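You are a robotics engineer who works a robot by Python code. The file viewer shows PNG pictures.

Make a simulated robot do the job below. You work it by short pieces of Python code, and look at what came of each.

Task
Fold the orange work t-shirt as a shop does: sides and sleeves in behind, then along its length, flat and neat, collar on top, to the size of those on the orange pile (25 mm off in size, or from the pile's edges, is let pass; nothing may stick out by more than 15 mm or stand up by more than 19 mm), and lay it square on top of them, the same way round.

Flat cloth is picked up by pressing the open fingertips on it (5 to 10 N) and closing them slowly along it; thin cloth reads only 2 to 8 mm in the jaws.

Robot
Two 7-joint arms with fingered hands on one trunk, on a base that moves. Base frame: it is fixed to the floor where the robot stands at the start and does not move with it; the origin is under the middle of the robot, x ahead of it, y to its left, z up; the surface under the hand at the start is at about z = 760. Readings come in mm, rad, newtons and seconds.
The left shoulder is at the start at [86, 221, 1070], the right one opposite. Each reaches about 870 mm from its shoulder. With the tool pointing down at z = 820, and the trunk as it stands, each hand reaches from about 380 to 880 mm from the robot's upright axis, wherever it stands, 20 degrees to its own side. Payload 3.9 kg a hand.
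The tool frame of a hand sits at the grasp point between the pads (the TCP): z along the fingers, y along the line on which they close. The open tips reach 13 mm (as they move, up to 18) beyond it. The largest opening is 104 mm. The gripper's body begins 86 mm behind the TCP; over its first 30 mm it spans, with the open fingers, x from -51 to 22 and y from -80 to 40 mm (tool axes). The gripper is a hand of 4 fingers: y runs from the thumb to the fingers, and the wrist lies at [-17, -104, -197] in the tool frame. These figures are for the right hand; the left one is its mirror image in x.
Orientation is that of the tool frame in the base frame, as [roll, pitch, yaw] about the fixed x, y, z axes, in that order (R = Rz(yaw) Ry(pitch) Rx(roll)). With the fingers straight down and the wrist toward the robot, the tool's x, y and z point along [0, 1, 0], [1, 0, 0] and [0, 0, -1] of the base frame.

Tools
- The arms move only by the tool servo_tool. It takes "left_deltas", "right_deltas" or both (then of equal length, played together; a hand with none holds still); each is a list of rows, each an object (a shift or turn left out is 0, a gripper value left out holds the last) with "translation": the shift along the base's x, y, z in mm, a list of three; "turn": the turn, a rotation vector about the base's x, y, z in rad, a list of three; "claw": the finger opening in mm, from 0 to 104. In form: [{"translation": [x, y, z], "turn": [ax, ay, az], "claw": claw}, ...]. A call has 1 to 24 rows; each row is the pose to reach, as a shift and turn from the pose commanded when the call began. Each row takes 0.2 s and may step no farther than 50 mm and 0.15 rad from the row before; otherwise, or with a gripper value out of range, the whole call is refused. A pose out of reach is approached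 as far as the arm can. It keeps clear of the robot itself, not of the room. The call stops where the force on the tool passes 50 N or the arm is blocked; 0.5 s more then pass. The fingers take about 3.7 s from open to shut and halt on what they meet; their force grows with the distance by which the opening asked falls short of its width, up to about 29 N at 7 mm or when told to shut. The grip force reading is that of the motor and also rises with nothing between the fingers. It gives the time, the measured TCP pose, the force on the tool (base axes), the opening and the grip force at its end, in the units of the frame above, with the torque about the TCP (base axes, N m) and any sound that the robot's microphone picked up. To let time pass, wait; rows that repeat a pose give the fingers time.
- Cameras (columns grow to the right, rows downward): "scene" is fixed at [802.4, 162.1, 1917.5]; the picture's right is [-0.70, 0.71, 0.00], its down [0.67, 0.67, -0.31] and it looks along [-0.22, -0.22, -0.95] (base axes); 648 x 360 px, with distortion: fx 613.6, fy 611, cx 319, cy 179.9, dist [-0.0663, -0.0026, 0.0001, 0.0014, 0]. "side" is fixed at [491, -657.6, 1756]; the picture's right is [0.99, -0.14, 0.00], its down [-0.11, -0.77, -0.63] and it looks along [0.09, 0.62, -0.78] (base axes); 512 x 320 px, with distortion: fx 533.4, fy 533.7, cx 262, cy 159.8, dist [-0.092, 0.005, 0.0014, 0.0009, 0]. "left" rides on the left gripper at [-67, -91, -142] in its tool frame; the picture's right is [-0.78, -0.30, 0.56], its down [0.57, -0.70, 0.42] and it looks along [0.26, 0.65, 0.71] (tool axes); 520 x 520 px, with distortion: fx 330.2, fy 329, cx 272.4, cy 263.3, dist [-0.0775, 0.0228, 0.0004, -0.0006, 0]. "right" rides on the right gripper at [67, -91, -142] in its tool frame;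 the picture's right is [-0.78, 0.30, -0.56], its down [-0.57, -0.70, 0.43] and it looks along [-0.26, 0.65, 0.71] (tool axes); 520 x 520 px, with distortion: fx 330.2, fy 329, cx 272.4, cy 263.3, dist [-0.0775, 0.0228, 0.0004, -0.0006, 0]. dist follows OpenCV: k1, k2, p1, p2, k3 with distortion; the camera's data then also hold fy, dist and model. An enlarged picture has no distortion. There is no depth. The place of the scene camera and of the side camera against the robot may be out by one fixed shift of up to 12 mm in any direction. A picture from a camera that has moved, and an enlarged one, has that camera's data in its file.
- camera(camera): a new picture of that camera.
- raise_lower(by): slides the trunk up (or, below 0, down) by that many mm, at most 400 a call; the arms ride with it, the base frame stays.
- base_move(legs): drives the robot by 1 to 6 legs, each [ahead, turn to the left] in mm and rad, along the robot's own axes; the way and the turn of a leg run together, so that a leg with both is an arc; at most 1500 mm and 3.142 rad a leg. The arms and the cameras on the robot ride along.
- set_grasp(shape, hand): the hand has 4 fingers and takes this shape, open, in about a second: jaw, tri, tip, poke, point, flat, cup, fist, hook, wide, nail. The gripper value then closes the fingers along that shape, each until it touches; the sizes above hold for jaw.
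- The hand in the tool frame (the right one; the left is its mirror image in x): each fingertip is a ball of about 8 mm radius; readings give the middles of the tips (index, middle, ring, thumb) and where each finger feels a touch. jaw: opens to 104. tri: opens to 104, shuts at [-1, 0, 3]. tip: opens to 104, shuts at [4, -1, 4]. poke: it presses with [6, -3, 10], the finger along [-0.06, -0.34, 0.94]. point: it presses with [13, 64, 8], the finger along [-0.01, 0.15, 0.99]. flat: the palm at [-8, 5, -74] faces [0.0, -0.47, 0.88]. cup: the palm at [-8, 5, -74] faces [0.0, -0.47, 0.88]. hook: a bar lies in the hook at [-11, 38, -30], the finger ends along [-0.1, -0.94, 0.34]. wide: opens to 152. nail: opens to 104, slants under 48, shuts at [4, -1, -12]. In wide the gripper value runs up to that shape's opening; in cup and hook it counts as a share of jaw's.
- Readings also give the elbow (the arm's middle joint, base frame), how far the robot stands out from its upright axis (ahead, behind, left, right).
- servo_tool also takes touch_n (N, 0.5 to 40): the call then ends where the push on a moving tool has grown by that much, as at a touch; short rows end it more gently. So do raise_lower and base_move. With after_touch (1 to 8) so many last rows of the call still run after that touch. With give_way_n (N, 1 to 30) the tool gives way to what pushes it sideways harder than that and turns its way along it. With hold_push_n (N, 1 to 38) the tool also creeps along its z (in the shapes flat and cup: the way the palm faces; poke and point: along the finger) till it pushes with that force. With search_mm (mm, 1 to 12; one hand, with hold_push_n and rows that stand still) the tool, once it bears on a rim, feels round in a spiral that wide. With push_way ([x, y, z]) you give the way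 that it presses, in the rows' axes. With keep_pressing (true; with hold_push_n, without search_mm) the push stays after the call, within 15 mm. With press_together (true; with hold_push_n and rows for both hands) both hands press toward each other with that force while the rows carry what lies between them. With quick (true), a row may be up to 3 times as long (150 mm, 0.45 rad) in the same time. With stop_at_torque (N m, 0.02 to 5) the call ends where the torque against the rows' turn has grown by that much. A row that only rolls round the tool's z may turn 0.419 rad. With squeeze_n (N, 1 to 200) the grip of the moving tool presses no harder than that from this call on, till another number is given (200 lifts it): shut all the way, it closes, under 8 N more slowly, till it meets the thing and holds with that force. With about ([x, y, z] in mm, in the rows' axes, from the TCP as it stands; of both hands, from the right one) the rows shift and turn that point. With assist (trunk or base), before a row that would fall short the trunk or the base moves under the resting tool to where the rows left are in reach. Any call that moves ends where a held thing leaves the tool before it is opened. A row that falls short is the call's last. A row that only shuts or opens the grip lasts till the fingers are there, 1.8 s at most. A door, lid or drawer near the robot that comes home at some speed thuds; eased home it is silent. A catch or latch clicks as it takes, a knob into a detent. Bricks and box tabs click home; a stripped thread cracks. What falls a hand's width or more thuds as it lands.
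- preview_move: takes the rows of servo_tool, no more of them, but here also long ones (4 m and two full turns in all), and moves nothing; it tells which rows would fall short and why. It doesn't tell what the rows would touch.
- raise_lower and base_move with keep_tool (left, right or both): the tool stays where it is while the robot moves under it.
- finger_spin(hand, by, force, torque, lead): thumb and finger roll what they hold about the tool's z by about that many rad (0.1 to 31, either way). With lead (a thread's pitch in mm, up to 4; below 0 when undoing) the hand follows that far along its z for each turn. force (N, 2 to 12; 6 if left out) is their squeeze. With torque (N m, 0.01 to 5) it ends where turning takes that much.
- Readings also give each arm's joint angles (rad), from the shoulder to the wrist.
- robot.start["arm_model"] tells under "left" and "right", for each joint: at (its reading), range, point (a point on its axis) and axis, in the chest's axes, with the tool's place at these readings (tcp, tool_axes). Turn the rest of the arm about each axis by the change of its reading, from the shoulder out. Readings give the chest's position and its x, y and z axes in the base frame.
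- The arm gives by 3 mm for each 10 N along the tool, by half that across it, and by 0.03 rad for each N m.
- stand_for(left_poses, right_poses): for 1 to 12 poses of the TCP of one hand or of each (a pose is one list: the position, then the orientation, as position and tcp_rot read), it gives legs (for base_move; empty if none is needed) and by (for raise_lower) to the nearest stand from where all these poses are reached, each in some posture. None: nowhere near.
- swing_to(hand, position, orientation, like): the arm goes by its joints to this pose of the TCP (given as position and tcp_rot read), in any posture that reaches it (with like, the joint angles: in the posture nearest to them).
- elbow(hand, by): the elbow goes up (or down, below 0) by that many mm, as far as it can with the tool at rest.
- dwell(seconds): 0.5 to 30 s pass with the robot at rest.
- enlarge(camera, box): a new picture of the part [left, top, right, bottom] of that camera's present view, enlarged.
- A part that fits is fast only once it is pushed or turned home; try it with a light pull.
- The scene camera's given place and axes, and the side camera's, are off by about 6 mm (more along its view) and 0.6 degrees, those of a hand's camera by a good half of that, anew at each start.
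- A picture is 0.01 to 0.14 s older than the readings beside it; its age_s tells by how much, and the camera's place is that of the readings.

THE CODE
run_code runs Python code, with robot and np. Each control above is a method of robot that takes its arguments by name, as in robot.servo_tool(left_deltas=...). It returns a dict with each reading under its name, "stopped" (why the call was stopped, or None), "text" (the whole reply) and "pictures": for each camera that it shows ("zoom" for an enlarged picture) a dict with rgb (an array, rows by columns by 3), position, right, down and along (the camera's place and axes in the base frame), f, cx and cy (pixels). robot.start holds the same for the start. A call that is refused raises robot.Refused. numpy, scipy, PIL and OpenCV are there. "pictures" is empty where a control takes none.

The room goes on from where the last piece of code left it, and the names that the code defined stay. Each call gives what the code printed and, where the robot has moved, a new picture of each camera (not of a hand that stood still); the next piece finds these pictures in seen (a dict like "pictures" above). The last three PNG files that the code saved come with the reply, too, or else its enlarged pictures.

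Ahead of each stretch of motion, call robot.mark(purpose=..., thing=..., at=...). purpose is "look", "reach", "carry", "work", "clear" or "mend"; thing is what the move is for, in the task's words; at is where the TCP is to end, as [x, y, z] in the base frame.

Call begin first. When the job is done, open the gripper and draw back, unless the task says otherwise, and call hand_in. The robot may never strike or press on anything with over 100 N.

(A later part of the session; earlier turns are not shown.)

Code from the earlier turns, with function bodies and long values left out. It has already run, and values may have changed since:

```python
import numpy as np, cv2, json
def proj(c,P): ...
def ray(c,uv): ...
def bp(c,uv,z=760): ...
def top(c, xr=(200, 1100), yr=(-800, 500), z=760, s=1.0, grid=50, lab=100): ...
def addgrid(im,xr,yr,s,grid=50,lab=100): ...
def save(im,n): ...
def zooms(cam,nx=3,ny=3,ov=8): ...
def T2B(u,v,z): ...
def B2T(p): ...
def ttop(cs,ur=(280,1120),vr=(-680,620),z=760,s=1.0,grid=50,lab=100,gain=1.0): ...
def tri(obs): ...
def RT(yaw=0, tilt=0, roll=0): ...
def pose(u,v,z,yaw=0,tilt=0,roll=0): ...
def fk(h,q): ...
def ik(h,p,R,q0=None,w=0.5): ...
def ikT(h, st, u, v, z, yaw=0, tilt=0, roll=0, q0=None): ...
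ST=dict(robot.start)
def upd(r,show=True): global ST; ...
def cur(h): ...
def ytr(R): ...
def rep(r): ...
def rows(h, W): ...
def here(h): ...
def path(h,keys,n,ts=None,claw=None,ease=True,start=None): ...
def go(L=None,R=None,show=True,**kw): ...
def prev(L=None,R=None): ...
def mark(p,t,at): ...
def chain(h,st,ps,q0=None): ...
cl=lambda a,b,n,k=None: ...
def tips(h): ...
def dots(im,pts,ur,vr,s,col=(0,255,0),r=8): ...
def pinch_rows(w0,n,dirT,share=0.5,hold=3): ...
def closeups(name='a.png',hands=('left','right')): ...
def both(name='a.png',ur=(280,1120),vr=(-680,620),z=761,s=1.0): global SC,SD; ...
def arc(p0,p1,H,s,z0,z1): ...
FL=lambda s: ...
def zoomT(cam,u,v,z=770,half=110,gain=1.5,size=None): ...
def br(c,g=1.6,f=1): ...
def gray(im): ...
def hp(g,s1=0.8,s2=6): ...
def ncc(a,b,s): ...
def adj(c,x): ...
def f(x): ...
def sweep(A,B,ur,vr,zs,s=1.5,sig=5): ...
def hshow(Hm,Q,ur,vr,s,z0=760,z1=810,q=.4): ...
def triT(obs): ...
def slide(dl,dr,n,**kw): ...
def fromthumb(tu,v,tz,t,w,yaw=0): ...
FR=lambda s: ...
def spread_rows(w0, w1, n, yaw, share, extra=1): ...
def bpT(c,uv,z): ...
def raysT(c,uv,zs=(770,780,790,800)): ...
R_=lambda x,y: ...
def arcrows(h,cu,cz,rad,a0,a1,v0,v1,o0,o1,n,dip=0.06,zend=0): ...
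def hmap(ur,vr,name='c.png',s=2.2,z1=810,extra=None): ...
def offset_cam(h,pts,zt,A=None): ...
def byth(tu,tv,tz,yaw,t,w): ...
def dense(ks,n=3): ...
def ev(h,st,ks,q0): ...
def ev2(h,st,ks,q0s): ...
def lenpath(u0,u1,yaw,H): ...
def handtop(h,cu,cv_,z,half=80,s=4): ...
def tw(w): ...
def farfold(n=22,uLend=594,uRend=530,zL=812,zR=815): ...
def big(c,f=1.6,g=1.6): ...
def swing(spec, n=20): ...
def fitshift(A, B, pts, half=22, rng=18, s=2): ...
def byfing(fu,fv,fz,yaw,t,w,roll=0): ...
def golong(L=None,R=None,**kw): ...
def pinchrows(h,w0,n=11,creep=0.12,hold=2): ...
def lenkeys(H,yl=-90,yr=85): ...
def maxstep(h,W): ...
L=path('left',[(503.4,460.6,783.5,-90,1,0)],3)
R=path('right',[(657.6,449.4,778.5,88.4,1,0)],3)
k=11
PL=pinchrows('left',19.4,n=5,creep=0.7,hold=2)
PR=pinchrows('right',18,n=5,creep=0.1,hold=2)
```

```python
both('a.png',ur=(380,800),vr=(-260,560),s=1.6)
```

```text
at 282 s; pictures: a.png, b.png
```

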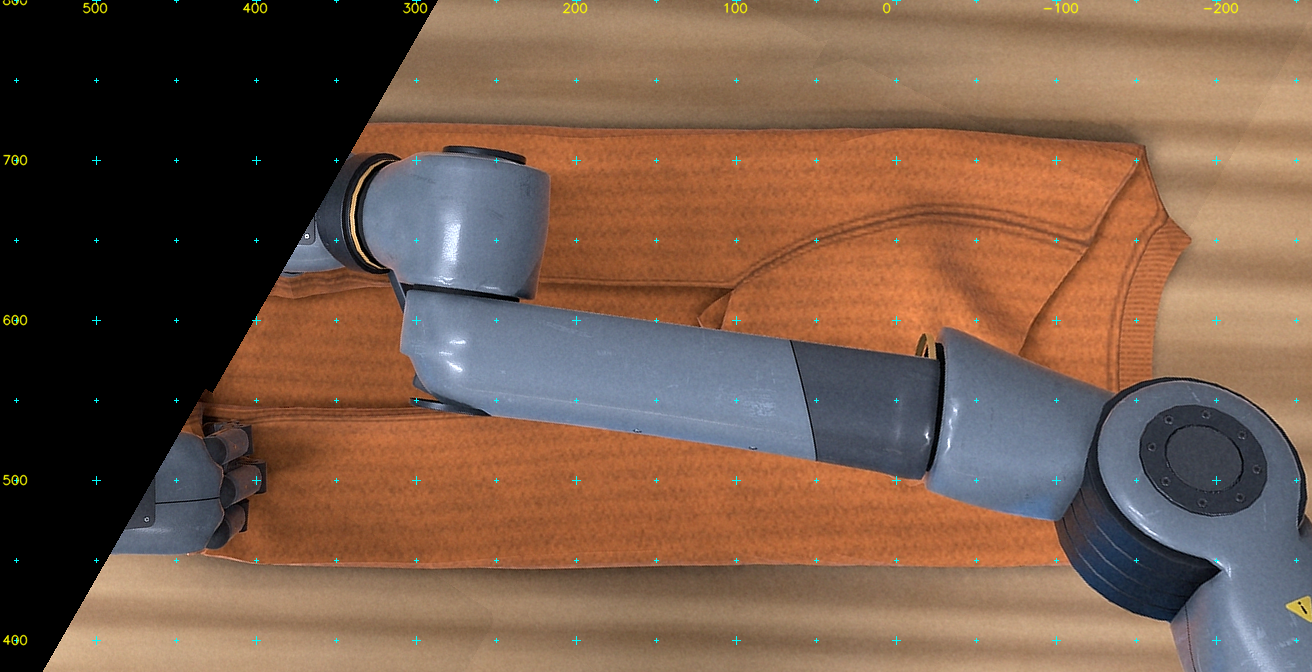

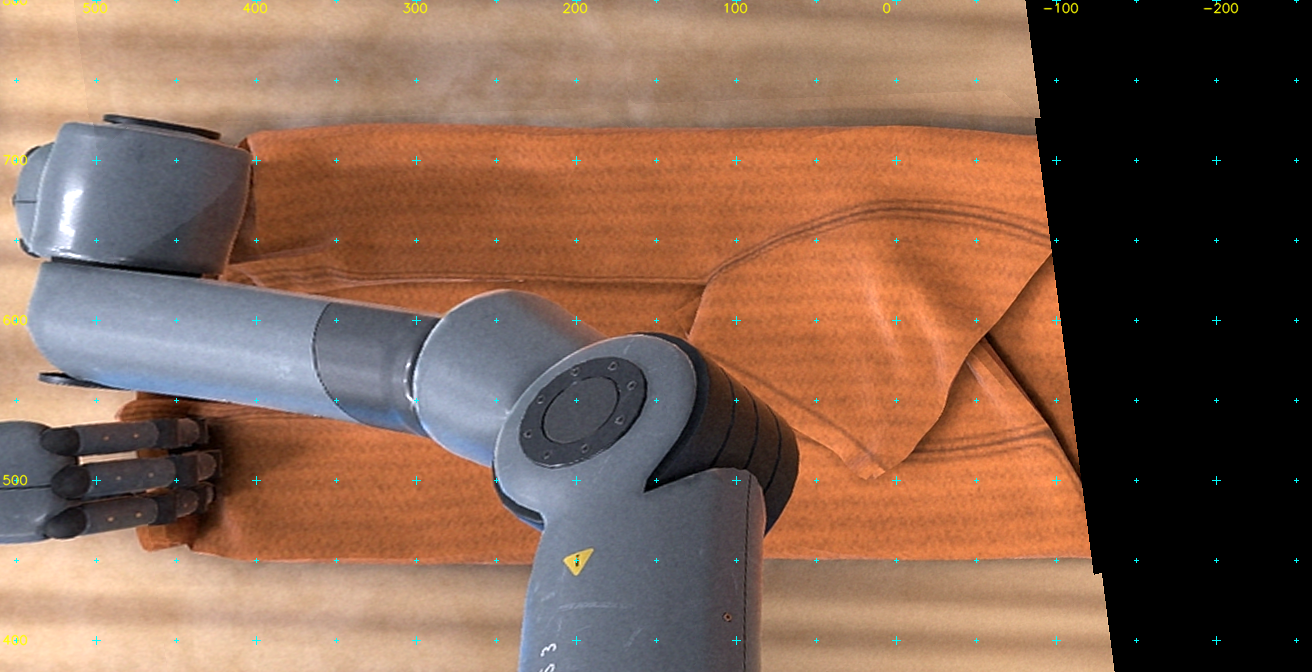

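```python
H=175
KL=[(504,425,803,-90,5,0),(503,385,780+0.55*H,-90,-3,0),(503,280,780+0.93*H,-90,-12,0),(503,170,780+H,-90,-20,0),(503,60,780+0.8*H,-90,-28,0),(503,-15,780+0.42*H,-90,-34,0),(503,-58,812,-90,-36,0)]
KR=[(656,k[1]-19+ (36*min(1,(425-k[1])/483)),k[2]-7,88,t,0) for k,t in zip(KL,[10,11,14,20,28,34,36])]
print(KR)
ts=np.array([0.07,0.2,0.38,0.56,0.74,0.9,1.0])
WL=path('left',KL,24,ts=ts);WR=path('right',KR,24,ts=ts)
print(maxstep('left',WL),maxstep('right',WR))
for a,b in zip(WL,WR):print(np.round(a[:6]),np.round(b[:6]))
r=prev(WL,WR)
st=(148.2,37.8,27.2,1199.2)
for h,W in(('left',WL),('right',WR)):
    o=chain(h,st,W)
    print(h,[(round(x[0],1),round(x[1],2)) for x in o[::3]+[o[-1]]])
    print(np.round(o[-1][2],2),np.round(o[-1][3]))
```

```text
[(656, 406.0, 796, 88, 10, 0), (656, 368.98136645962734, 869.25, 88, 11, 0), (656, 271.8074534161491, 935.75, 88, 14, 0), (656, 170.00621118012424, 948, 88, 20, 0), (656, 68.20496894409938, 913.0, 88, 28, 0), (656, -1.2049689440993774, 846.5, 88, 34, 0), (656, -41, 805, 88, 36, 0)]
(np.float64(36.573937861686716), 0.045246107680127774) (np.float64(34.47842219821027), 0.04161405573161772)
[504. 435. 785. -90.   8.   0.] [656. 416. 777.  88.  10.   0.]
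[504. 430. 794. -90.   6.   0.] [656. 411. 787.  88.  10.   0.]
[504. 423. 808. -90.   4.   0.] [656. 404. 801.  88.  10.   0.]
[504. 413. 827. -90.   2.   0.] [656. 395. 821.  88.  10.   0.]
[503. 401. 852. -90.  -0.   0.] [656. 384. 845.  88.  11.   0.]
[503. 386. 876. -90.  -3.   0.] [656. 370. 869.  88.  11.   0.]
[503. 364. 897. -90.  -5.   0.] [656. 350. 890.  88.  12.   0.]
[503. 335. 918. -90.  -8.   0.] [656. 323. 911.  88.  12.   0.]
[503. 303. 935. -90. -10.   0.] [656. 293. 928.  88.  13.   0.]
[503. 271. 944. -90. -13.   0.] [656. 264. 937.  88.  14.   0.]
[503. 239. 950. -90. -15.   0.] [656. 234. 943.  88.  16.   0.]
[503. 207. 953. -90. -17.   0.] [656. 204. 946.  88.  18.   0.]
[503. 174. 955. -90. -20.   0.] [656. 174. 948.  88.  20.   0.]
[503. 141. 952. -90. -22.   0.] [656. 144. 945.  88.  22.   0.]
[503. 109. 942. -90. -24.   0.] [656. 113. 935.  88.  24.   0.]
[503.  78. 929. -90. -27.   0.] [656.  85. 922.  88.  27.   0.]
[503.  52. 915. -90. -29.   0.] [656.  61. 908.  88.  29.   0.]
[503.  29. 898. -90. -31.   0.] [656.  40. 891.  88.  31.   0.]
[503.  10. 878. -90. -32.   0.] [656.  22. 871.  88.  32.   0.]
[503.  -8. 860. -90. -34.   0.] [656.   5. 853.  88.  34.   0.]
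[503. -24. 845. -90. -34.   0.] [656.  -9. 838.  88.  34.   0.]
[503. -38. 832. -90. -35.   0.] [656. -22. 825.  88.  35.   0.]
[503. -49. 821. -90. -36.   0.] [656. -33. 814.  88.  36.   0.]
[503. -58. 812. -90. -36.   0.] [656. -41. 805.  88.  36.   0.]
left hand would fall short: row 24 (row 24: the arm would meet the robot's body; short by 6.0 mm and 0.0 rad; no clear posture reaches the last pose from here; it does with the base -100.0 mm ahead and 0.0 to the left and the trunk moved by -300.0; it does with the tool turned by [-0.122, -0.419, -0.297] rad about the base axes; with assist the robot looks for a place from which the rows are in reach)
left fingertips at the last pose, as now bent (base frame): [[459.0, -195.0, 799.0], [478.0, -201.0, 799.0], [496.0, -206.0, 802.0], [471.0, -184.0, 813.0]]
right fingertips at the last pose, as now bent (base frame): [[618.0, -200.0, 806.0], [636.0, -205.0, 806.0], [653.0, -215.0, 805.0], [620.0, -218.0, 798.0]]
left [(np.float64(0.0), np.float64(0.6)), (np.float64(0.0), np.float64(0.64)), (np.float64(0.0), np.float64(0.54)), (np.float64(0.0), np.float64(0.35)), (np.float64(0.0), np.float64(0.34)), (np.float64(0.0), np.float64(0.5)), (np.float64(0.0), np.float64(0.43)), (np.float64(0.0), np.float64(0.22)), (np.float64(0.0), np.float64(0.12))]
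[ 1.27 -0.28 -1.55  1.36  1.18 -1.4  -0.12] [[ 140.  206. 1199.]
 [ 128.  273. 1213.]
 [ 207.  270. 1179.]
 [ 391.  233. 1096.]
 [ 431.  131. 1068.]
 [ 520.  -89. 1032.]
 [ 520.  -90.  977.]]
right [(np.float64(0.0), np.float64(0.73)), (np.float64(0.0), np.float64(0.86)), (np.float64(0.0), np.float64(0.78)), (np.float64(0.0), np.float64(0.47)), (np.float64(0.0), np.float64(0.28)), (np.float64(0.0), np.float64(0.3)), (np.float64(0.0), np.float64(0.46)), (np.float64(0.0), np.float64(0.58)), (np.float64(0.0), np.float64(0.57))]
[-0.36  0.98  0.04  1.78  2.3  -0.99 -1.61] [[ 280.  -67. 1199.]
 [ 306. -132. 1201.]
 [ 317. -205. 1156.]
 [ 369. -368. 1043.]
 [ 471. -337. 1006.]
 [ 666. -241.  903.]
 [ 668. -189.  887.]]
at 282 s; pictures: scene, side
```

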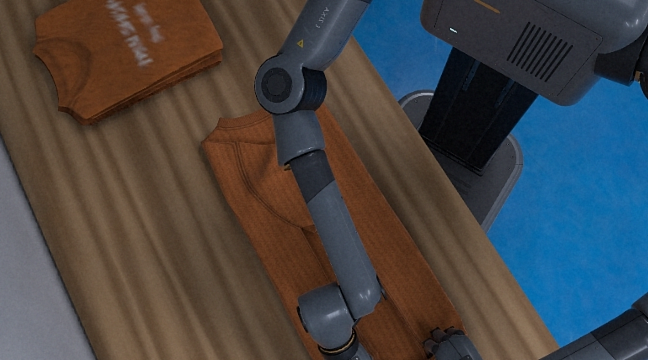

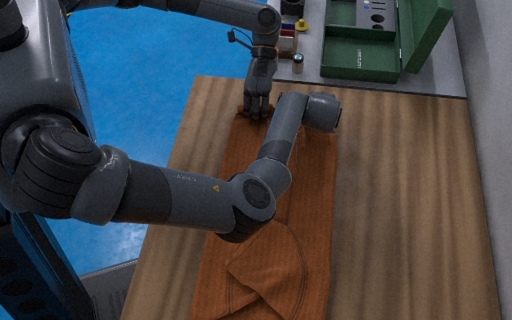

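```python
st=(148.2,37.8,27.2,1199.2)
q13={h:chain(h,st,W[:13])[-1][2] for h,W in(('left',WL),('right',WR))}
for hd in(10,0,-10,-20):
    print('heading',hd)
    for h,W,ex in(('left',WL,[(503,-100,800,-90,-25,0),(503,-150,800,-90,-15,0),(503,-200,800,-90,-10,0)]),('right',WR,[(656,-100,795,88,25,0),(656,-150,795,88,10,0),(656,-200,795,88,-10,0)])):
        q=q13[h]
        for k in np.linspace(27.2,hd,6): q=chain(h,(148.2,37.8,k,1199.2),[W[12]],q0=q)[-1][2]
        o=chain(h,(148.2,37.8,hd,1199.2),W[12:]+ex,q0=q)
        print(' ',h,[(round(float(x[0]),1),round(float(x[1]),2)) for x in o[::3]+[o[-1]]],np.round(o[11][2],2),np.round(o[11][3][3]),np.round(o[-1][3][3]))
```

```text
heading 10
  left [(0.0, 0.08), (0.0, 0.26), (0.0, 0.48), (0.0, 0.52), (0.0, 0.45), (0.0, 0.28)] [ 1.15  0.06 -1.49  1.64  1.09 -1.46  0.07] [ 455.  254. 1077.] [ 430.  207. 1048.]
  right [(0.0, 0.53), (0.0, 0.48), (0.0, 0.61), (0.0, 0.7), (0.0, 0.75), (0.0, 0.61)] [ 0.16  0.91 -0.4   1.65  2.19 -1.   -1.52] [ 361. -373. 1019.] [ 373. -424. 1117.]
heading 0
  left [(19.8, 0.05), (0.0, 0.06), (0.0, 0.12), (0.0, 0.21), (0.0, 0.45), (0.0, 0.35)] [ 0.72  0.13 -1.21  1.75  0.73 -1.75 -0.04] [425. 246. 987.] [405. 199. 979.]
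  right [(0.0, 0.71), (0.0, 0.64), (0.0, 0.75), (0.0, 0.79), (0.0, 0.85), (0.0, 0.73)] [ 0.39  0.75 -0.57  1.52  2.11 -1.06 -1.48] [ 351. -360. 1006.] [ 360. -417. 1087.]
heading -10
  left [(56.2, 0.05), (10.2, 0.05), (0.0, 0.1), (0.0, 0.18), (0.0, 0.42), (0.0, 0.52)] [ 0.62  0.29 -1.13  1.9   0.69 -1.79  0.03] [449. 250. 976.] [430. 205. 965.]
  right [(0.0, 0.75), (0.0, 0.82), (0.0, 0.92), (0.0, 0.84), (0.0, 0.87), (0.0, 0.8)] [ 0.58  0.54 -0.68  1.35  2.05 -1.13 -1.49] [ 342. -339. 1002.] [ 350. -401. 1073.]
heading -20
  left [(66.2, 0.05), (30.3, 0.05), (78.2, 0.05), (158.5, 0.05), (206.3, 0.05), (246.1, 0.05)] [-1.1   2.52  0.78  2.46  1.33 -0.42  0.37] [ 505.  343. 1339.] [ 505.  343. 1338.]
  right [(0.0, 0.51), (0.0, 0.7), (0.0, 0.75), (0.0, 0.73), (0.0, 0.8), (0.0, 0.78)] [ 0.76  0.31 -0.78  1.1   2.03 -1.2  -1.55] [ 339. -311. 1013.] [ 342. -378. 1077.]
at 282 s; pictures: none, as the robot has not moved
```

```python
def leg_end(st,a,t):
    hd=np.radians(st[2]);
    if abs(t)<1e-6: du,dv=a*np.cos(hd),a*np.sin(hd)
    else: du,dv=a/t*(np.sin(hd+t)-np.sin(hd)),a/t*(-np.cos(hd+t)+np.cos(hd))
    return (st[0]+du,st[1]+dv,st[2]+np.degrees(t),st[3])
for k in(16,18):
  qk={h:chain(h,st,W[:k])[-1][2] for h,W in(('left',WL),('right',WR))}
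  for a,t in((0,-0.3),(0,-0.47),(-50,-0.47),(-90,-0.47),(-60,-0.35)):
    s2=leg_end(st,a,t);print(k,a,t,np.round(s2))
    for h,W,ex in(('left',WL,[(503,-100,800,-90,-25,0),(503,-150,800,-90,-15,0),(503,-200,800,-90,-10,0)]),('right',WR,[(656,-100,795,88,25,0),(656,-150,795,88,10,0),(656,-200,795,88,-10,0)])):
        q=qk[h]
        for f in np.linspace(0,1,6): q=chain(h,leg_end(st,a*f,t*f),[W[k-1]],q0=q)[-1][2]
        o=chain(h,s2,W[k-1:]+ex,q0=q)
        print('   ',h,[(round(float(x[0]),1),round(float(x[1]),2)) for x in o[::2]+[o[-1]]],np.round(o[-4][2],2),np.round(o[-4][3][3]))
```

```text
16 0 -0.3 [ 148.   38.   10. 1199.]
    left [(0.0, 0.26), (0.0, 0.42), (0.0, 0.5), (0.0, 0.53), (0.0, 0.47), (0.0, 0.4), (0.0, 0.28)] [ 1.16  0.07 -1.5   1.64  1.1  -1.45  0.07] [ 457.  254. 1080.]
    right [(0.0, 0.48), (0.0, 0.55), (0.0, 0.67), (0.0, 0.73), (0.0, 0.7), (0.0, 0.71), (0.0, 0.61)] [ 0.14  0.88 -0.37  1.65  2.16 -1.02 -1.5 ] [ 358. -370. 1014.]
16 0 -0.47 [ 148.   38.    0. 1199.]
    left [(0.0, 0.11), (0.0, 0.28), (0.0, 0.46), (0.0, 0.51), (0.0, 0.53), (0.0, 0.6), (0.0, 0.48)] [ 1.09  0.26 -1.46  1.79  1.06 -1.48  0.17] [ 492.  260. 1073.]
    right [(0.0, 0.63), (0.0, 0.69), (0.0, 0.8), (0.0, 0.81), (0.0, 0.78), (0.0, 0.82), (0.0, 0.73)] [ 0.37  0.73 -0.54  1.53  2.08 -1.07 -1.47] [ 349. -358. 1002.]
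16 -50 -0.47 [ 100.   26.    0. 1199.]
    left [(0.0, 0.25), (0.0, 0.4), (0.0, 0.51), (0.0, 0.53), (0.0, 0.56), (0.0, 0.61), (0.0, 0.5)] [ 1.11  0.29 -1.42  1.69  1.1  -1.45  0.05] [ 448.  252. 1081.]
    right [(0.0, 0.86), (0.0, 0.91), (0.0, 0.87), (0.0, 0.82), (0.0, 0.79), (0.0, 0.87), (0.0, 0.81)] [ 0.52  0.62 -0.55  1.3   2.07 -1.13 -1.51] [ 343. -337. 1005.]
16 -90 -0.47 [  62.   17.    0. 1199.]
    left [(0.0, 0.37), (0.0, 0.51), (0.0, 0.53), (0.0, 0.55), (0.0, 0.58), (0.0, 0.61), (0.0, 0.5)] [ 1.13  0.29 -1.39  1.59  1.14 -1.43 -0.06] [ 412.  242. 1087.]
    right [(0.0, 0.95), (0.0, 0.95), (0.0, 0.87), (0.0, 0.83), (0.0, 0.81), (0.0, 0.83), (0.0, 0.78)] [ 0.66  0.52 -0.54  1.06  2.06 -1.2  -1.56] [ 340. -312. 1017.]
16 -60 -0.35 [  91.   20.    7. 1199.]
    left [(0.0, 0.38), (0.0, 0.51), (0.0, 0.52), (0.0, 0.55), (0.0, 0.55), (0.0, 0.47), (0.0, 0.35)] [ 1.16  0.15 -1.44  1.56  1.14 -1.43 -0.05] [ 415.  243. 1087.]
    right [(0.0, 0.78), (0.0, 0.83), (0.0, 0.84), (0.0, 0.78), (0.0, 0.75), (0.0, 0.92), (0.0, 0.85)] [ 0.4   0.73 -0.46  1.38  2.11 -1.1  -1.5 ] [ 347. -347. 1008.]
18 0 -0.3 [ 148.   38.   10. 1199.]
    left [(0.0, 0.42), (0.0, 0.51), (0.0, 0.54), (0.0, 0.47), (0.0, 0.4), (0.0, 0.28)] [ 1.17  0.07 -1.5   1.64  1.11 -1.44  0.08] [ 458.  254. 1083.]
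    right [(0.0, 0.55), (0.0, 0.67), (0.0, 0.75), (0.0, 0.72), (0.0, 0.71), (0.0, 0.61)] [ 0.14  0.87 -0.36  1.66  2.14 -1.03 -1.49] [ 356. -368. 1011.]
18 0 -0.47 [ 148.   38.    0. 1199.]
    left [(0.0, 0.28), (0.0, 0.45), (0.0, 0.52), (0.0, 0.55), (0.0, 0.6), (0.0, 0.49)] [ 1.11  0.27 -1.47  1.8   1.08 -1.46  0.18] [ 494.  259. 1078.]
    right [(0.0, 0.69), (0.0, 0.8), (0.0, 0.83), (0.0, 0.8), (0.0, 0.82), (0.0, 0.73)] [ 0.36  0.72 -0.52  1.53  2.06 -1.08 -1.47] [ 347. -355.  999.]
18 -50 -0.47 [ 100.   26.    0. 1199.]
    left [(0.0, 0.4), (0.0, 0.53), (0.0, 0.55), (0.0, 0.57), (0.0, 0.62), (0.0, 0.5)] [ 1.12  0.29 -1.43  1.69  1.12 -1.44  0.05] [ 450.  252. 1085.]
    right [(0.0, 0.91), (0.0, 0.9), (0.0, 0.84), (0.0, 0.81), (0.0, 0.86), (0.0, 0.8)] [ 0.51  0.61 -0.53  1.3   2.05 -1.14 -1.5 ] [ 341. -334. 1003.]
18 -90 -0.47 [  62.   17.    0. 1199.]
    left [(0.0, 0.51), (0.0, 0.55), (0.0, 0.57), (0.0, 0.59), (0.0, 0.62), (0.0, 0.5)] [ 1.14  0.29 -1.4   1.59  1.15 -1.42 -0.05] [ 414.  242. 1091.]
    right [(0.0, 0.97), (0.0, 0.89), (0.0, 0.85), (0.0, 0.8), (0.0, 0.82), (0.0, 0.77)] [ 0.65  0.51 -0.52  1.06  2.04 -1.2  -1.56] [ 339. -310. 1015.]
18 -60 -0.35 [  91.   20.    7. 1199.]
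    left [(0.0, 0.52), (0.0, 0.54), (0.0, 0.56), (0.0, 0.55), (0.0, 0.48), (0.0, 0.36)] [ 1.18  0.15 -1.45  1.56  1.15 -1.42 -0.04] [ 416.  243. 1090.]
    right [(0.0, 0.83), (0.0, 0.86), (0.0, 0.8), (0.0, 0.77), (0.0, 0.9), (0.0, 0.84)] [ 0.4   0.72 -0.44  1.38  2.09 -1.11 -1.5 ] [ 345. -345. 1005.]
at 282 s; pictures: none, as the robot has not moved
```

```python
mark('work','fold the orange t-shirt along its length',(503,-58,812))
r=go(WL[:7],WR[:7])
closeups('c.png')
```

```text
t 285.0 stopped: None
  left T [502.5 363.3 894.6] ytr [-90.   -5.   -0.2] F [-0.4 -0.1 -0.4] w 8.6 g 29.6 q [ 0.79  1.04 -0.86  1.98  1.76 -1.36 -1.09]
  right T [656.6 347.5 885. ] ytr [87.9 11.2  0.2] F [-0.  -0.3  0.1] w 8.3 g 28.8 q [ 0.84  0.68 -1.02  1.74  1.03 -0.75  0.04]
  base [148.2  37.8] 27.2 chest z 1199.0
   left joints allow a turn about the tool's z of [2.443, -2.618]
   right joints allow a turn about the tool's z of [1.92, -1.92]
at 285 s; pictures: scene, right, left, side, c.png
```

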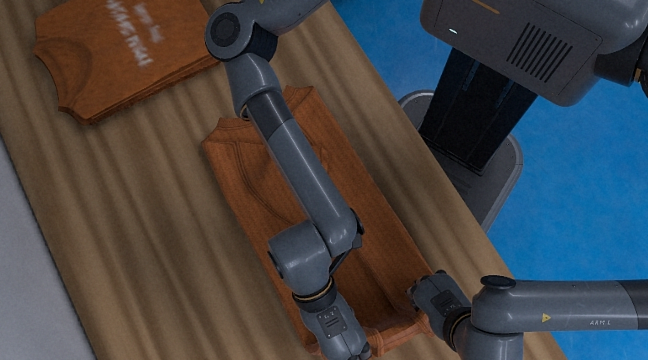

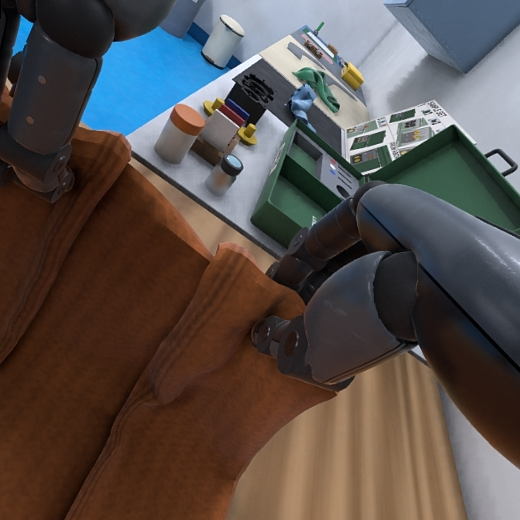

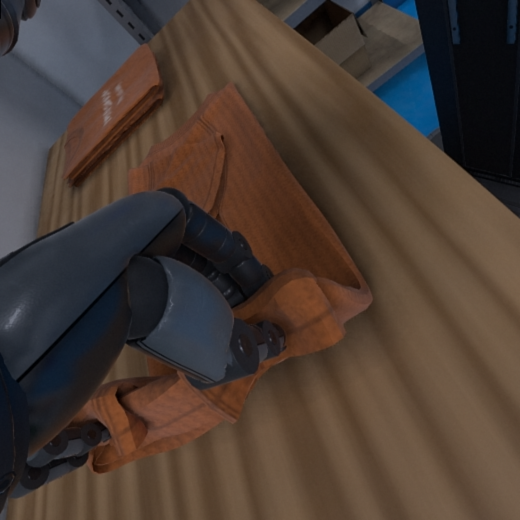

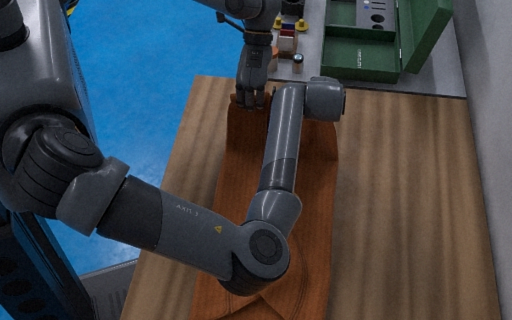

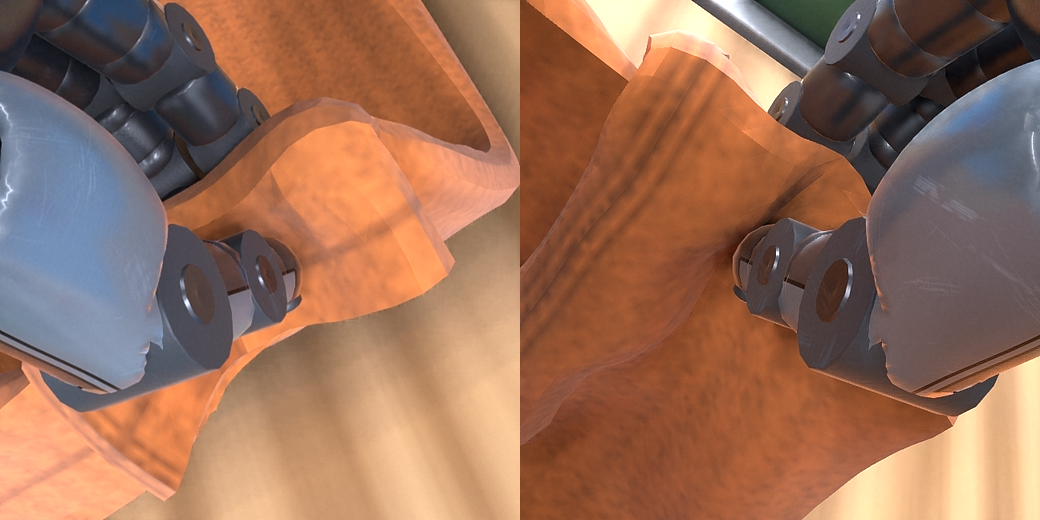

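```python
r=go(WL[7:17],WR[7:17])
both('a.png',ur=(380,800),vr=(-260,400),s=1.6)
```

```text
t 287.9 stopped: None
  left T [503.5  51.9 915.3] ytr [-89.9 -28.6   0.1] F [-0.3  0.1 -1.1] w 8.6 g 28.3 q [ 1.26  0.21 -1.32  1.92  1.28 -1.51 -0.13]
  right T [656.4  60.8 908.6] ytr [88.2 28.6 -0.3] F [-0.1 -0.2 -0.1] w 7.9 g 28.8 q [-0.15  1.41 -0.16  2.16  2.27 -0.54 -1.15]
  base [148.2  37.8] 27.2 chest z 1199.2
   left joints allow a turn about the tool's z of [1.396, -1.396]
   right joints allow a turn about the tool's z of [0.349, -2.967]
at 289 s; pictures: scene, right, left, side, a.png, b.png
```

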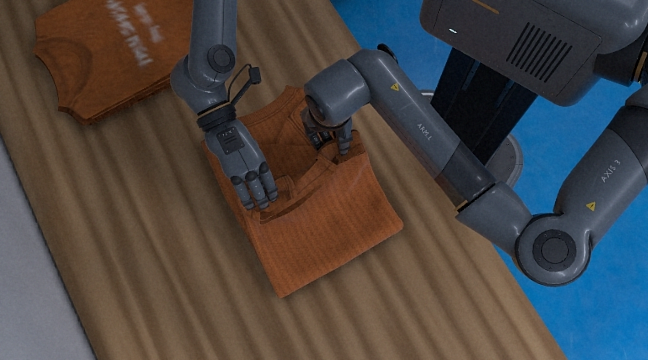

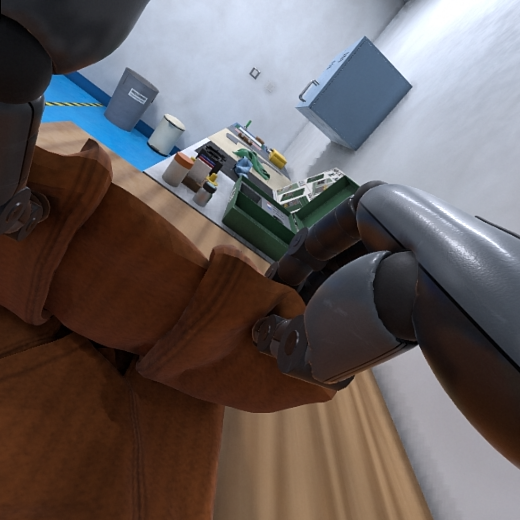

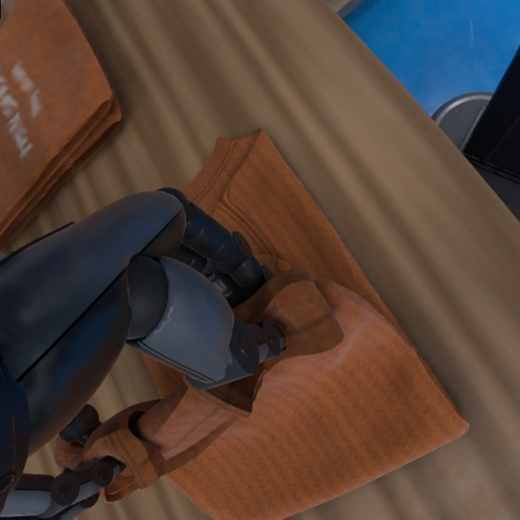

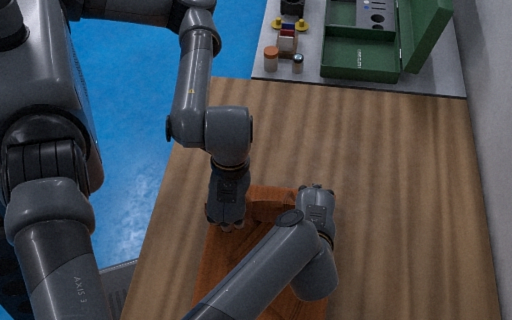

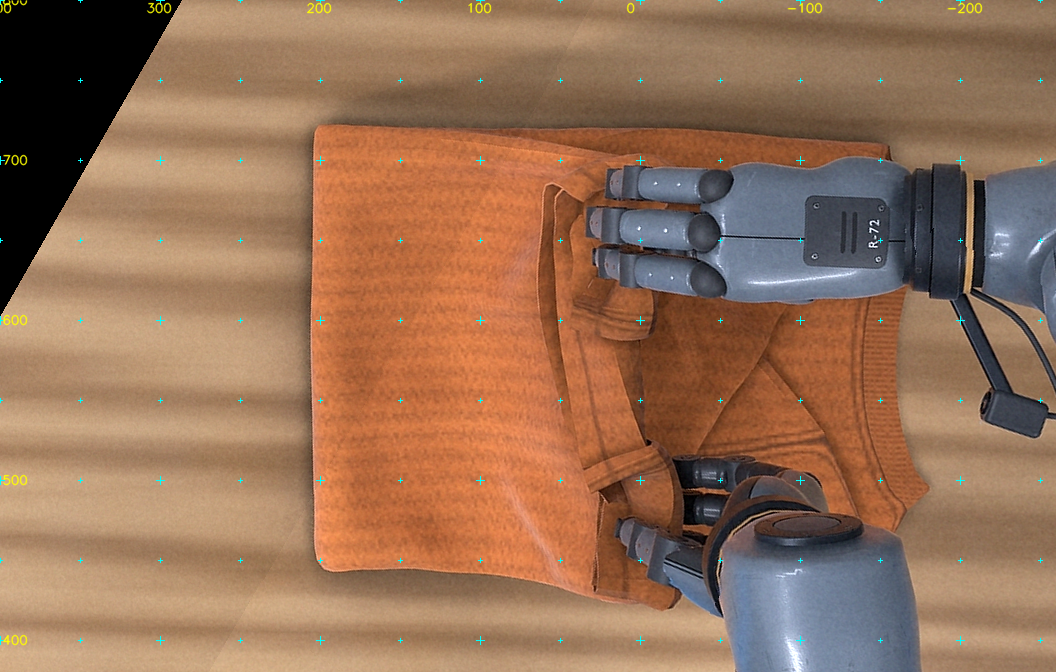

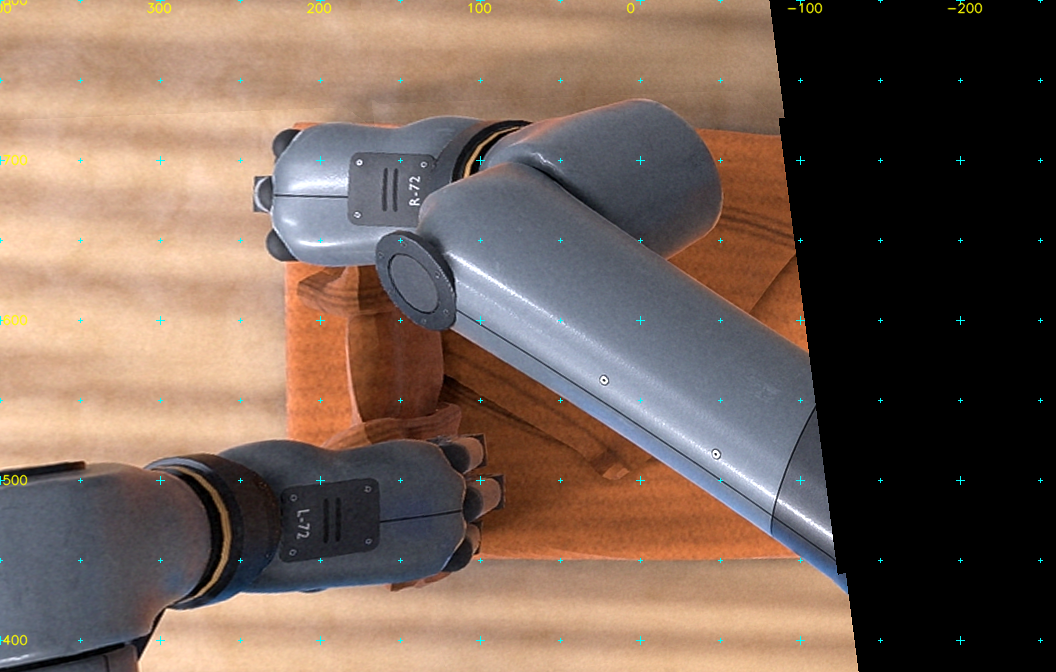

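```python
r=upd(robot.base_move(legs=[[-55,-0.47]],keep_tool='both'))
print(here('left'),here('right'))
```

```text
t 293.5 stopped: None
  left T [504.7  51.2 915.1] ytr [-90.4 -28.5   0.2] F [ 0.1  0.5 -1.1] w 8.6 g 29.0 q [ 1.07  0.78 -1.19  2.18  1.28 -1.47 -0.02]
  right T [657.4  61.4 908.9] ytr [88.  28.4  0. ] F [ 0.1 -0.5  0.1] w 7.6 g 28.3 q [ 0.77  0.7  -0.79  1.62  1.91 -0.87 -1.  ]
  base [97.3 28.6] 0.3 chest z 1200.1
[ 5.04680638e+02  5.11857752e+01  9.15100000e+02 -9.03629737e+01
 -2.85098189e+01  1.95607721e-01] [657.38599153  61.4441872  908.9         88.02001382  28.39536741
   0.        ]
at 294 s; pictures: scene, side
```

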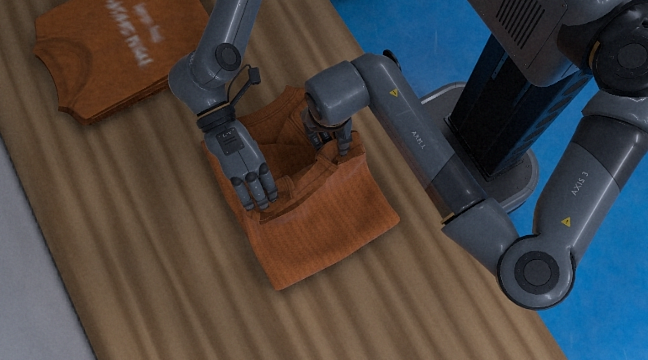

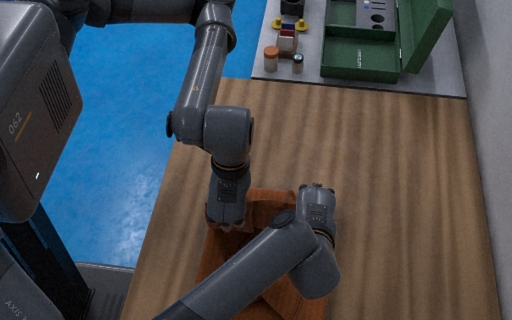

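```python
both('a.png',ur=(380,800),vr=(-260,300),z=775,s=2.0)
```

```text
at 294 s; pictures: a.png, b.png
```

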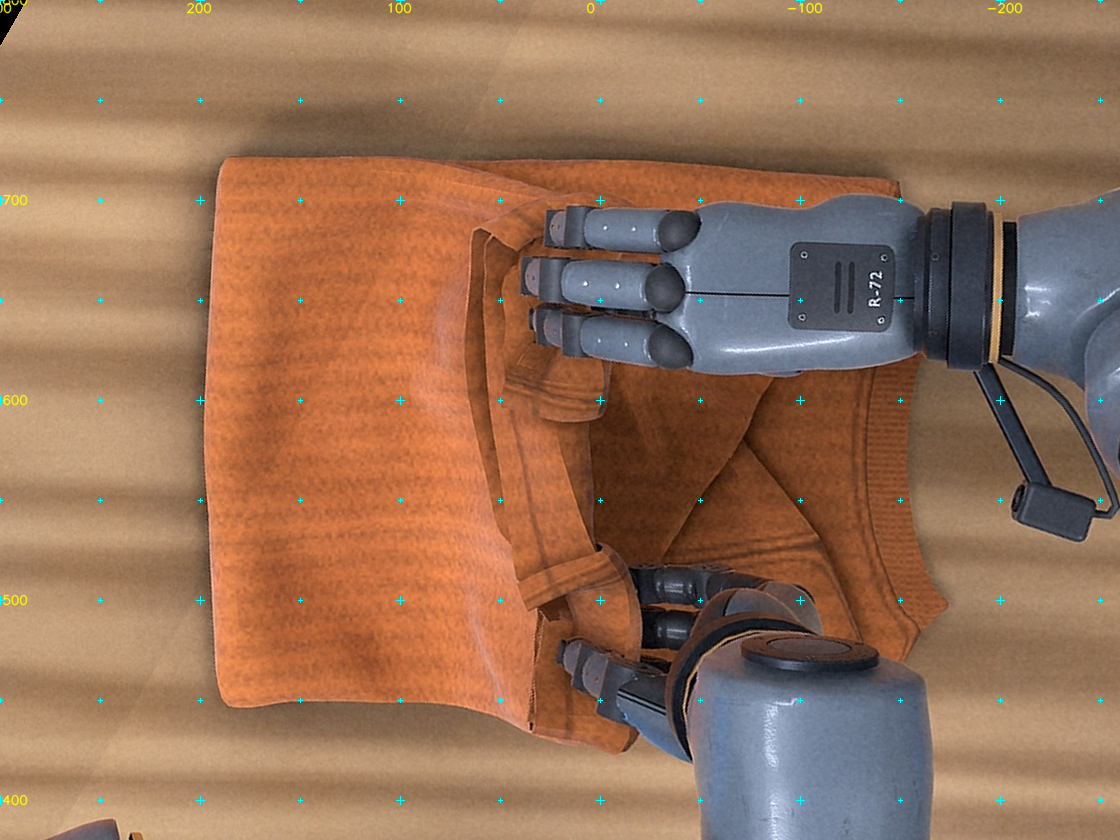

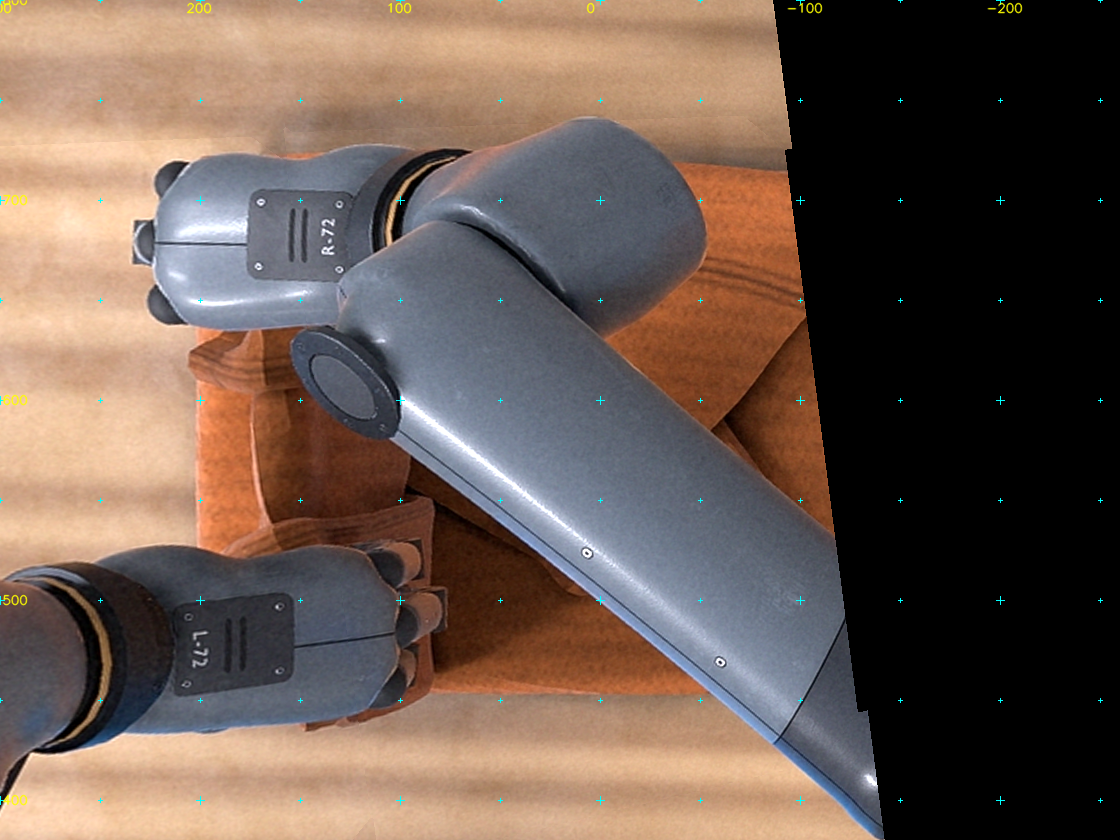

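```python
L=path('left',[(504,-10,865,-90,-33,0),(504,-58,818,-90,-36,0)],8)
R=path('right',[(657,4,858,88,33,0),(657,-41,811,88,36,0)],8)
r=prev(L,R)
if 'every row is in reach' in r['text']:
    r=go(L,R)
    both('a.png',ur=(380,800),vr=(-260,300),z=770,s=2.0)
```

```text
every row is in reach
left fingertips at the last pose, as now bent (base frame): [[461.0, -194.0, 808.0], [480.0, -198.0, 807.0], [498.0, -203.0, 811.0], [473.0, -182.0, 821.0]]
right fingertips at the last pose, as now bent (base frame): [[619.0, -197.0, 815.0], [638.0, -202.0, 816.0], [654.0, -215.0, 816.0], [621.0, -216.0, 808.0]]
t 296.3 stopped: None
  left T [503.6 -56.9 817.7] ytr [-89.9 -35.9   0.2] F [ 0.7  0.9 -1.4] w 8.6 g 29.0 q [ 1.13  0.29 -1.42  1.69  1.12 -1.45  0.05]
  right T [657.2 -40.4 811. ] ytr [88.  36.2 -0.2] F [-0.1 -0.3  0.3] w 7.6 g 28.6 q [ 0.56  0.65 -0.6   1.29  2.13 -1.11 -1.52]
  base [97.3 28.6] 0.4 chest z 1199.8
   left joints allow a turn about the tool's z of [1.222, -2.094]
   right joints allow a turn about the tool's z of [0.698, -1.92]
at 296 s; pictures: scene, right, left, side, a.png, b.png
```

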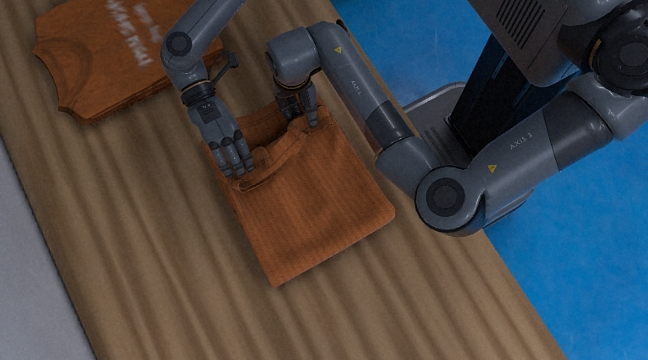

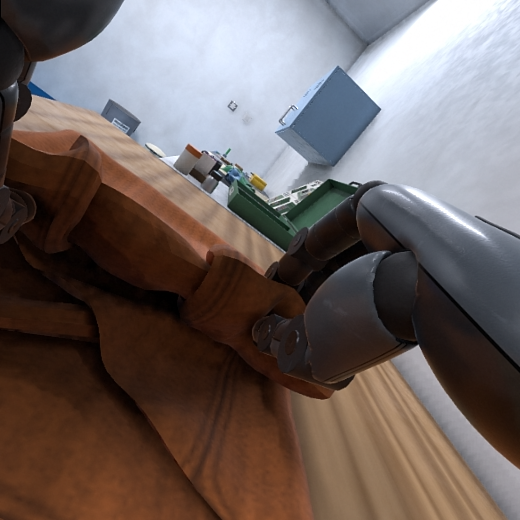

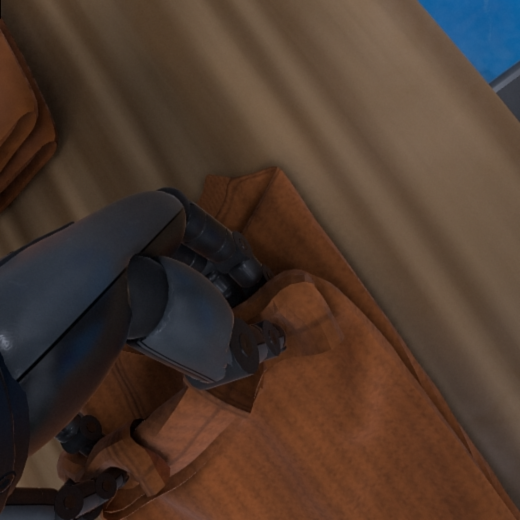

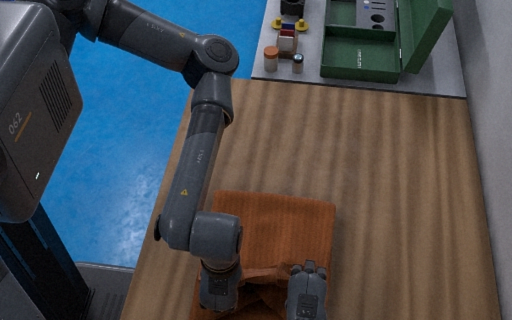

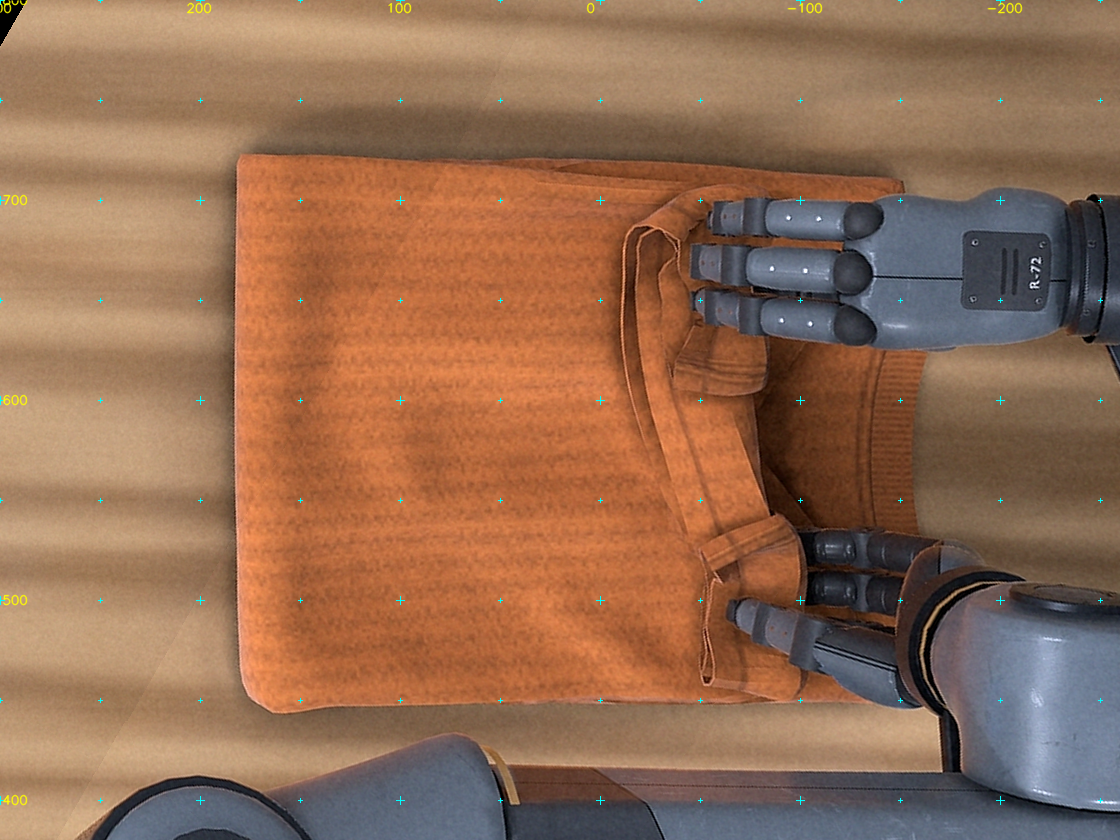

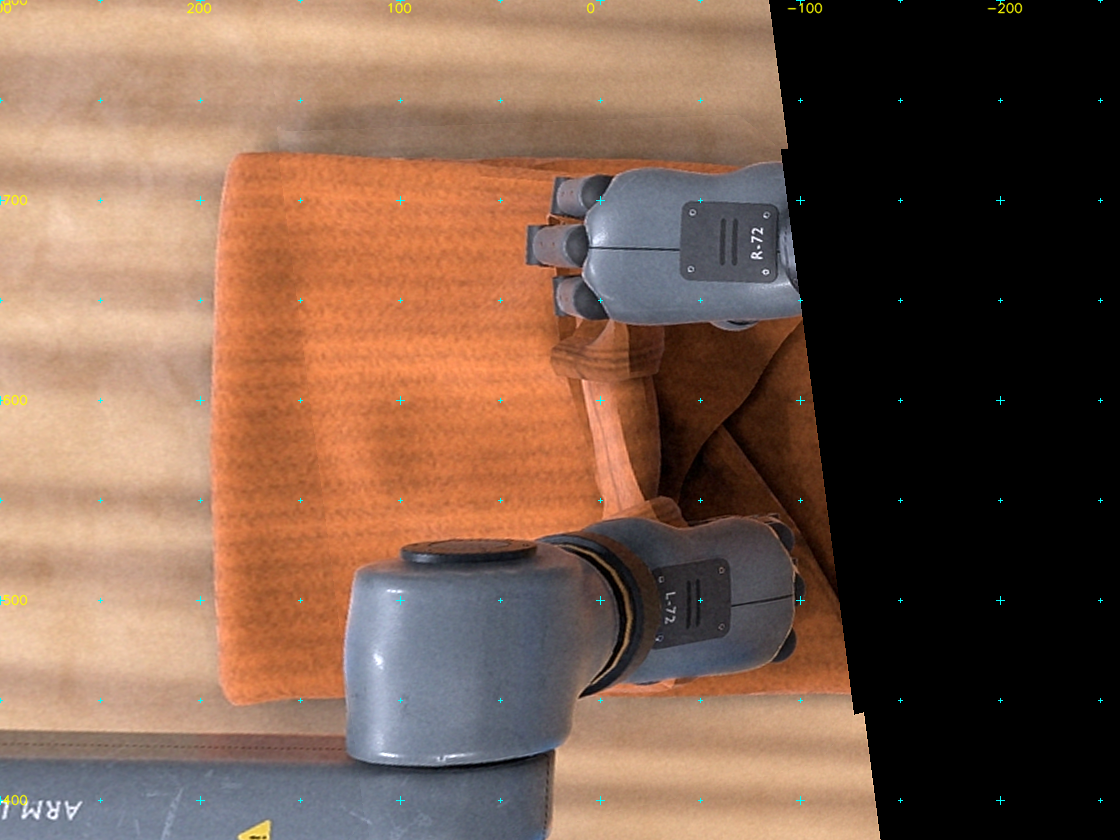

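```python
mark('work','lay the hem of the orange t-shirt flat',(504,-40,830))
TL=tips('left');TR=tips('right');print(TL,TR)
hl,hr=here('left'),here('right')
fl=B2T(T2B(*hl[:3])+RT(*hl[3:])@np.array([0,8.6/2+8.3,4.0]))
tr=B2T(T2B(*hr[:3])+RT(*hr[3:])@np.array([0,-(7.6/2+9),3.0]))
n=10;L=[];R=[]
for i in range(1,n+1):
    k=i/n;w=8+(72-8)*k
    L.append(byfing(fl[0],fl[1]-3*k,fl[2],-90,-36+10*k*k,w));R.append(byth(tr[0],tr[1]-3*k,tr[2],88,36-10*k*k,w))
print(np.round(L[-1],1),np.round(R[-1],1),maxstep('left',L))
r=go(L,R)
print(tips('left'),tips('right'))
both('a.png',ur=(380,800),vr=(-260,300),z=790,s=2.0)
```

```text
[[495.40339977 -65.87236231 807.505032  ]
 [514.30333006 -64.87183666 807.54482434]
 [533.49286738 -64.53269737 811.05717998]
 [503.06249468 -50.54261502 820.97080763]] [[649.80554781 -27.7637661  814.70936126]
 [668.5475176  -26.80633302 816.58603128]
 [686.8249658  -36.00752279 816.10333664]
 [656.32971276 -44.14847776 808.50238974]]
[503.6 -29.7 830.1 -90.  -26.    0.   72. ] [658.2 -12.9 823.4  88.   26.    0.   72. ] (np.float64(3.3213184428420766), 0.03316125578789218)
t 299.3 stopped: None
  left T [504.1 -29.3 830.2] ytr [-90.1 -26.   -0.1] F [ 0.4  0.5 -1. ] w 71.3 g 0.0 q [ 1.03  0.5  -1.35  1.9   1.09 -1.33  0.  ]
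  right T [658.  -12.2 823.6] ytr [87.9 25.9  0.1] F [ 0.1 -0.6  0. ] w 73.1 g 0.1 q [ 0.64  0.7  -0.73  1.45  1.95 -0.98 -1.26]
  base [97.3 28.6] 0.4 chest z 1199.8
   left joints allow a turn about the tool's z of [1.222, -1.571]
   right joints allow a turn about the tool's z of [0.524, -2.269]
[[493.64691843 -65.68509206 808.75960149]
 [515.04395386 -67.19524534 807.23110152]
 [537.04609328 -68.79316738 810.89067883]
 [503.96193361  12.83674636 848.02079546]] [[648.71795527  27.98769122 839.14223221]
 [670.11149371  27.42629583 838.89454628]
 [692.45684468  25.43807314 841.97225005]
 [657.73501331 -50.03731743 801.91629113]]
at 299 s; pictures: scene, right, left, side, a.png, b.png
```

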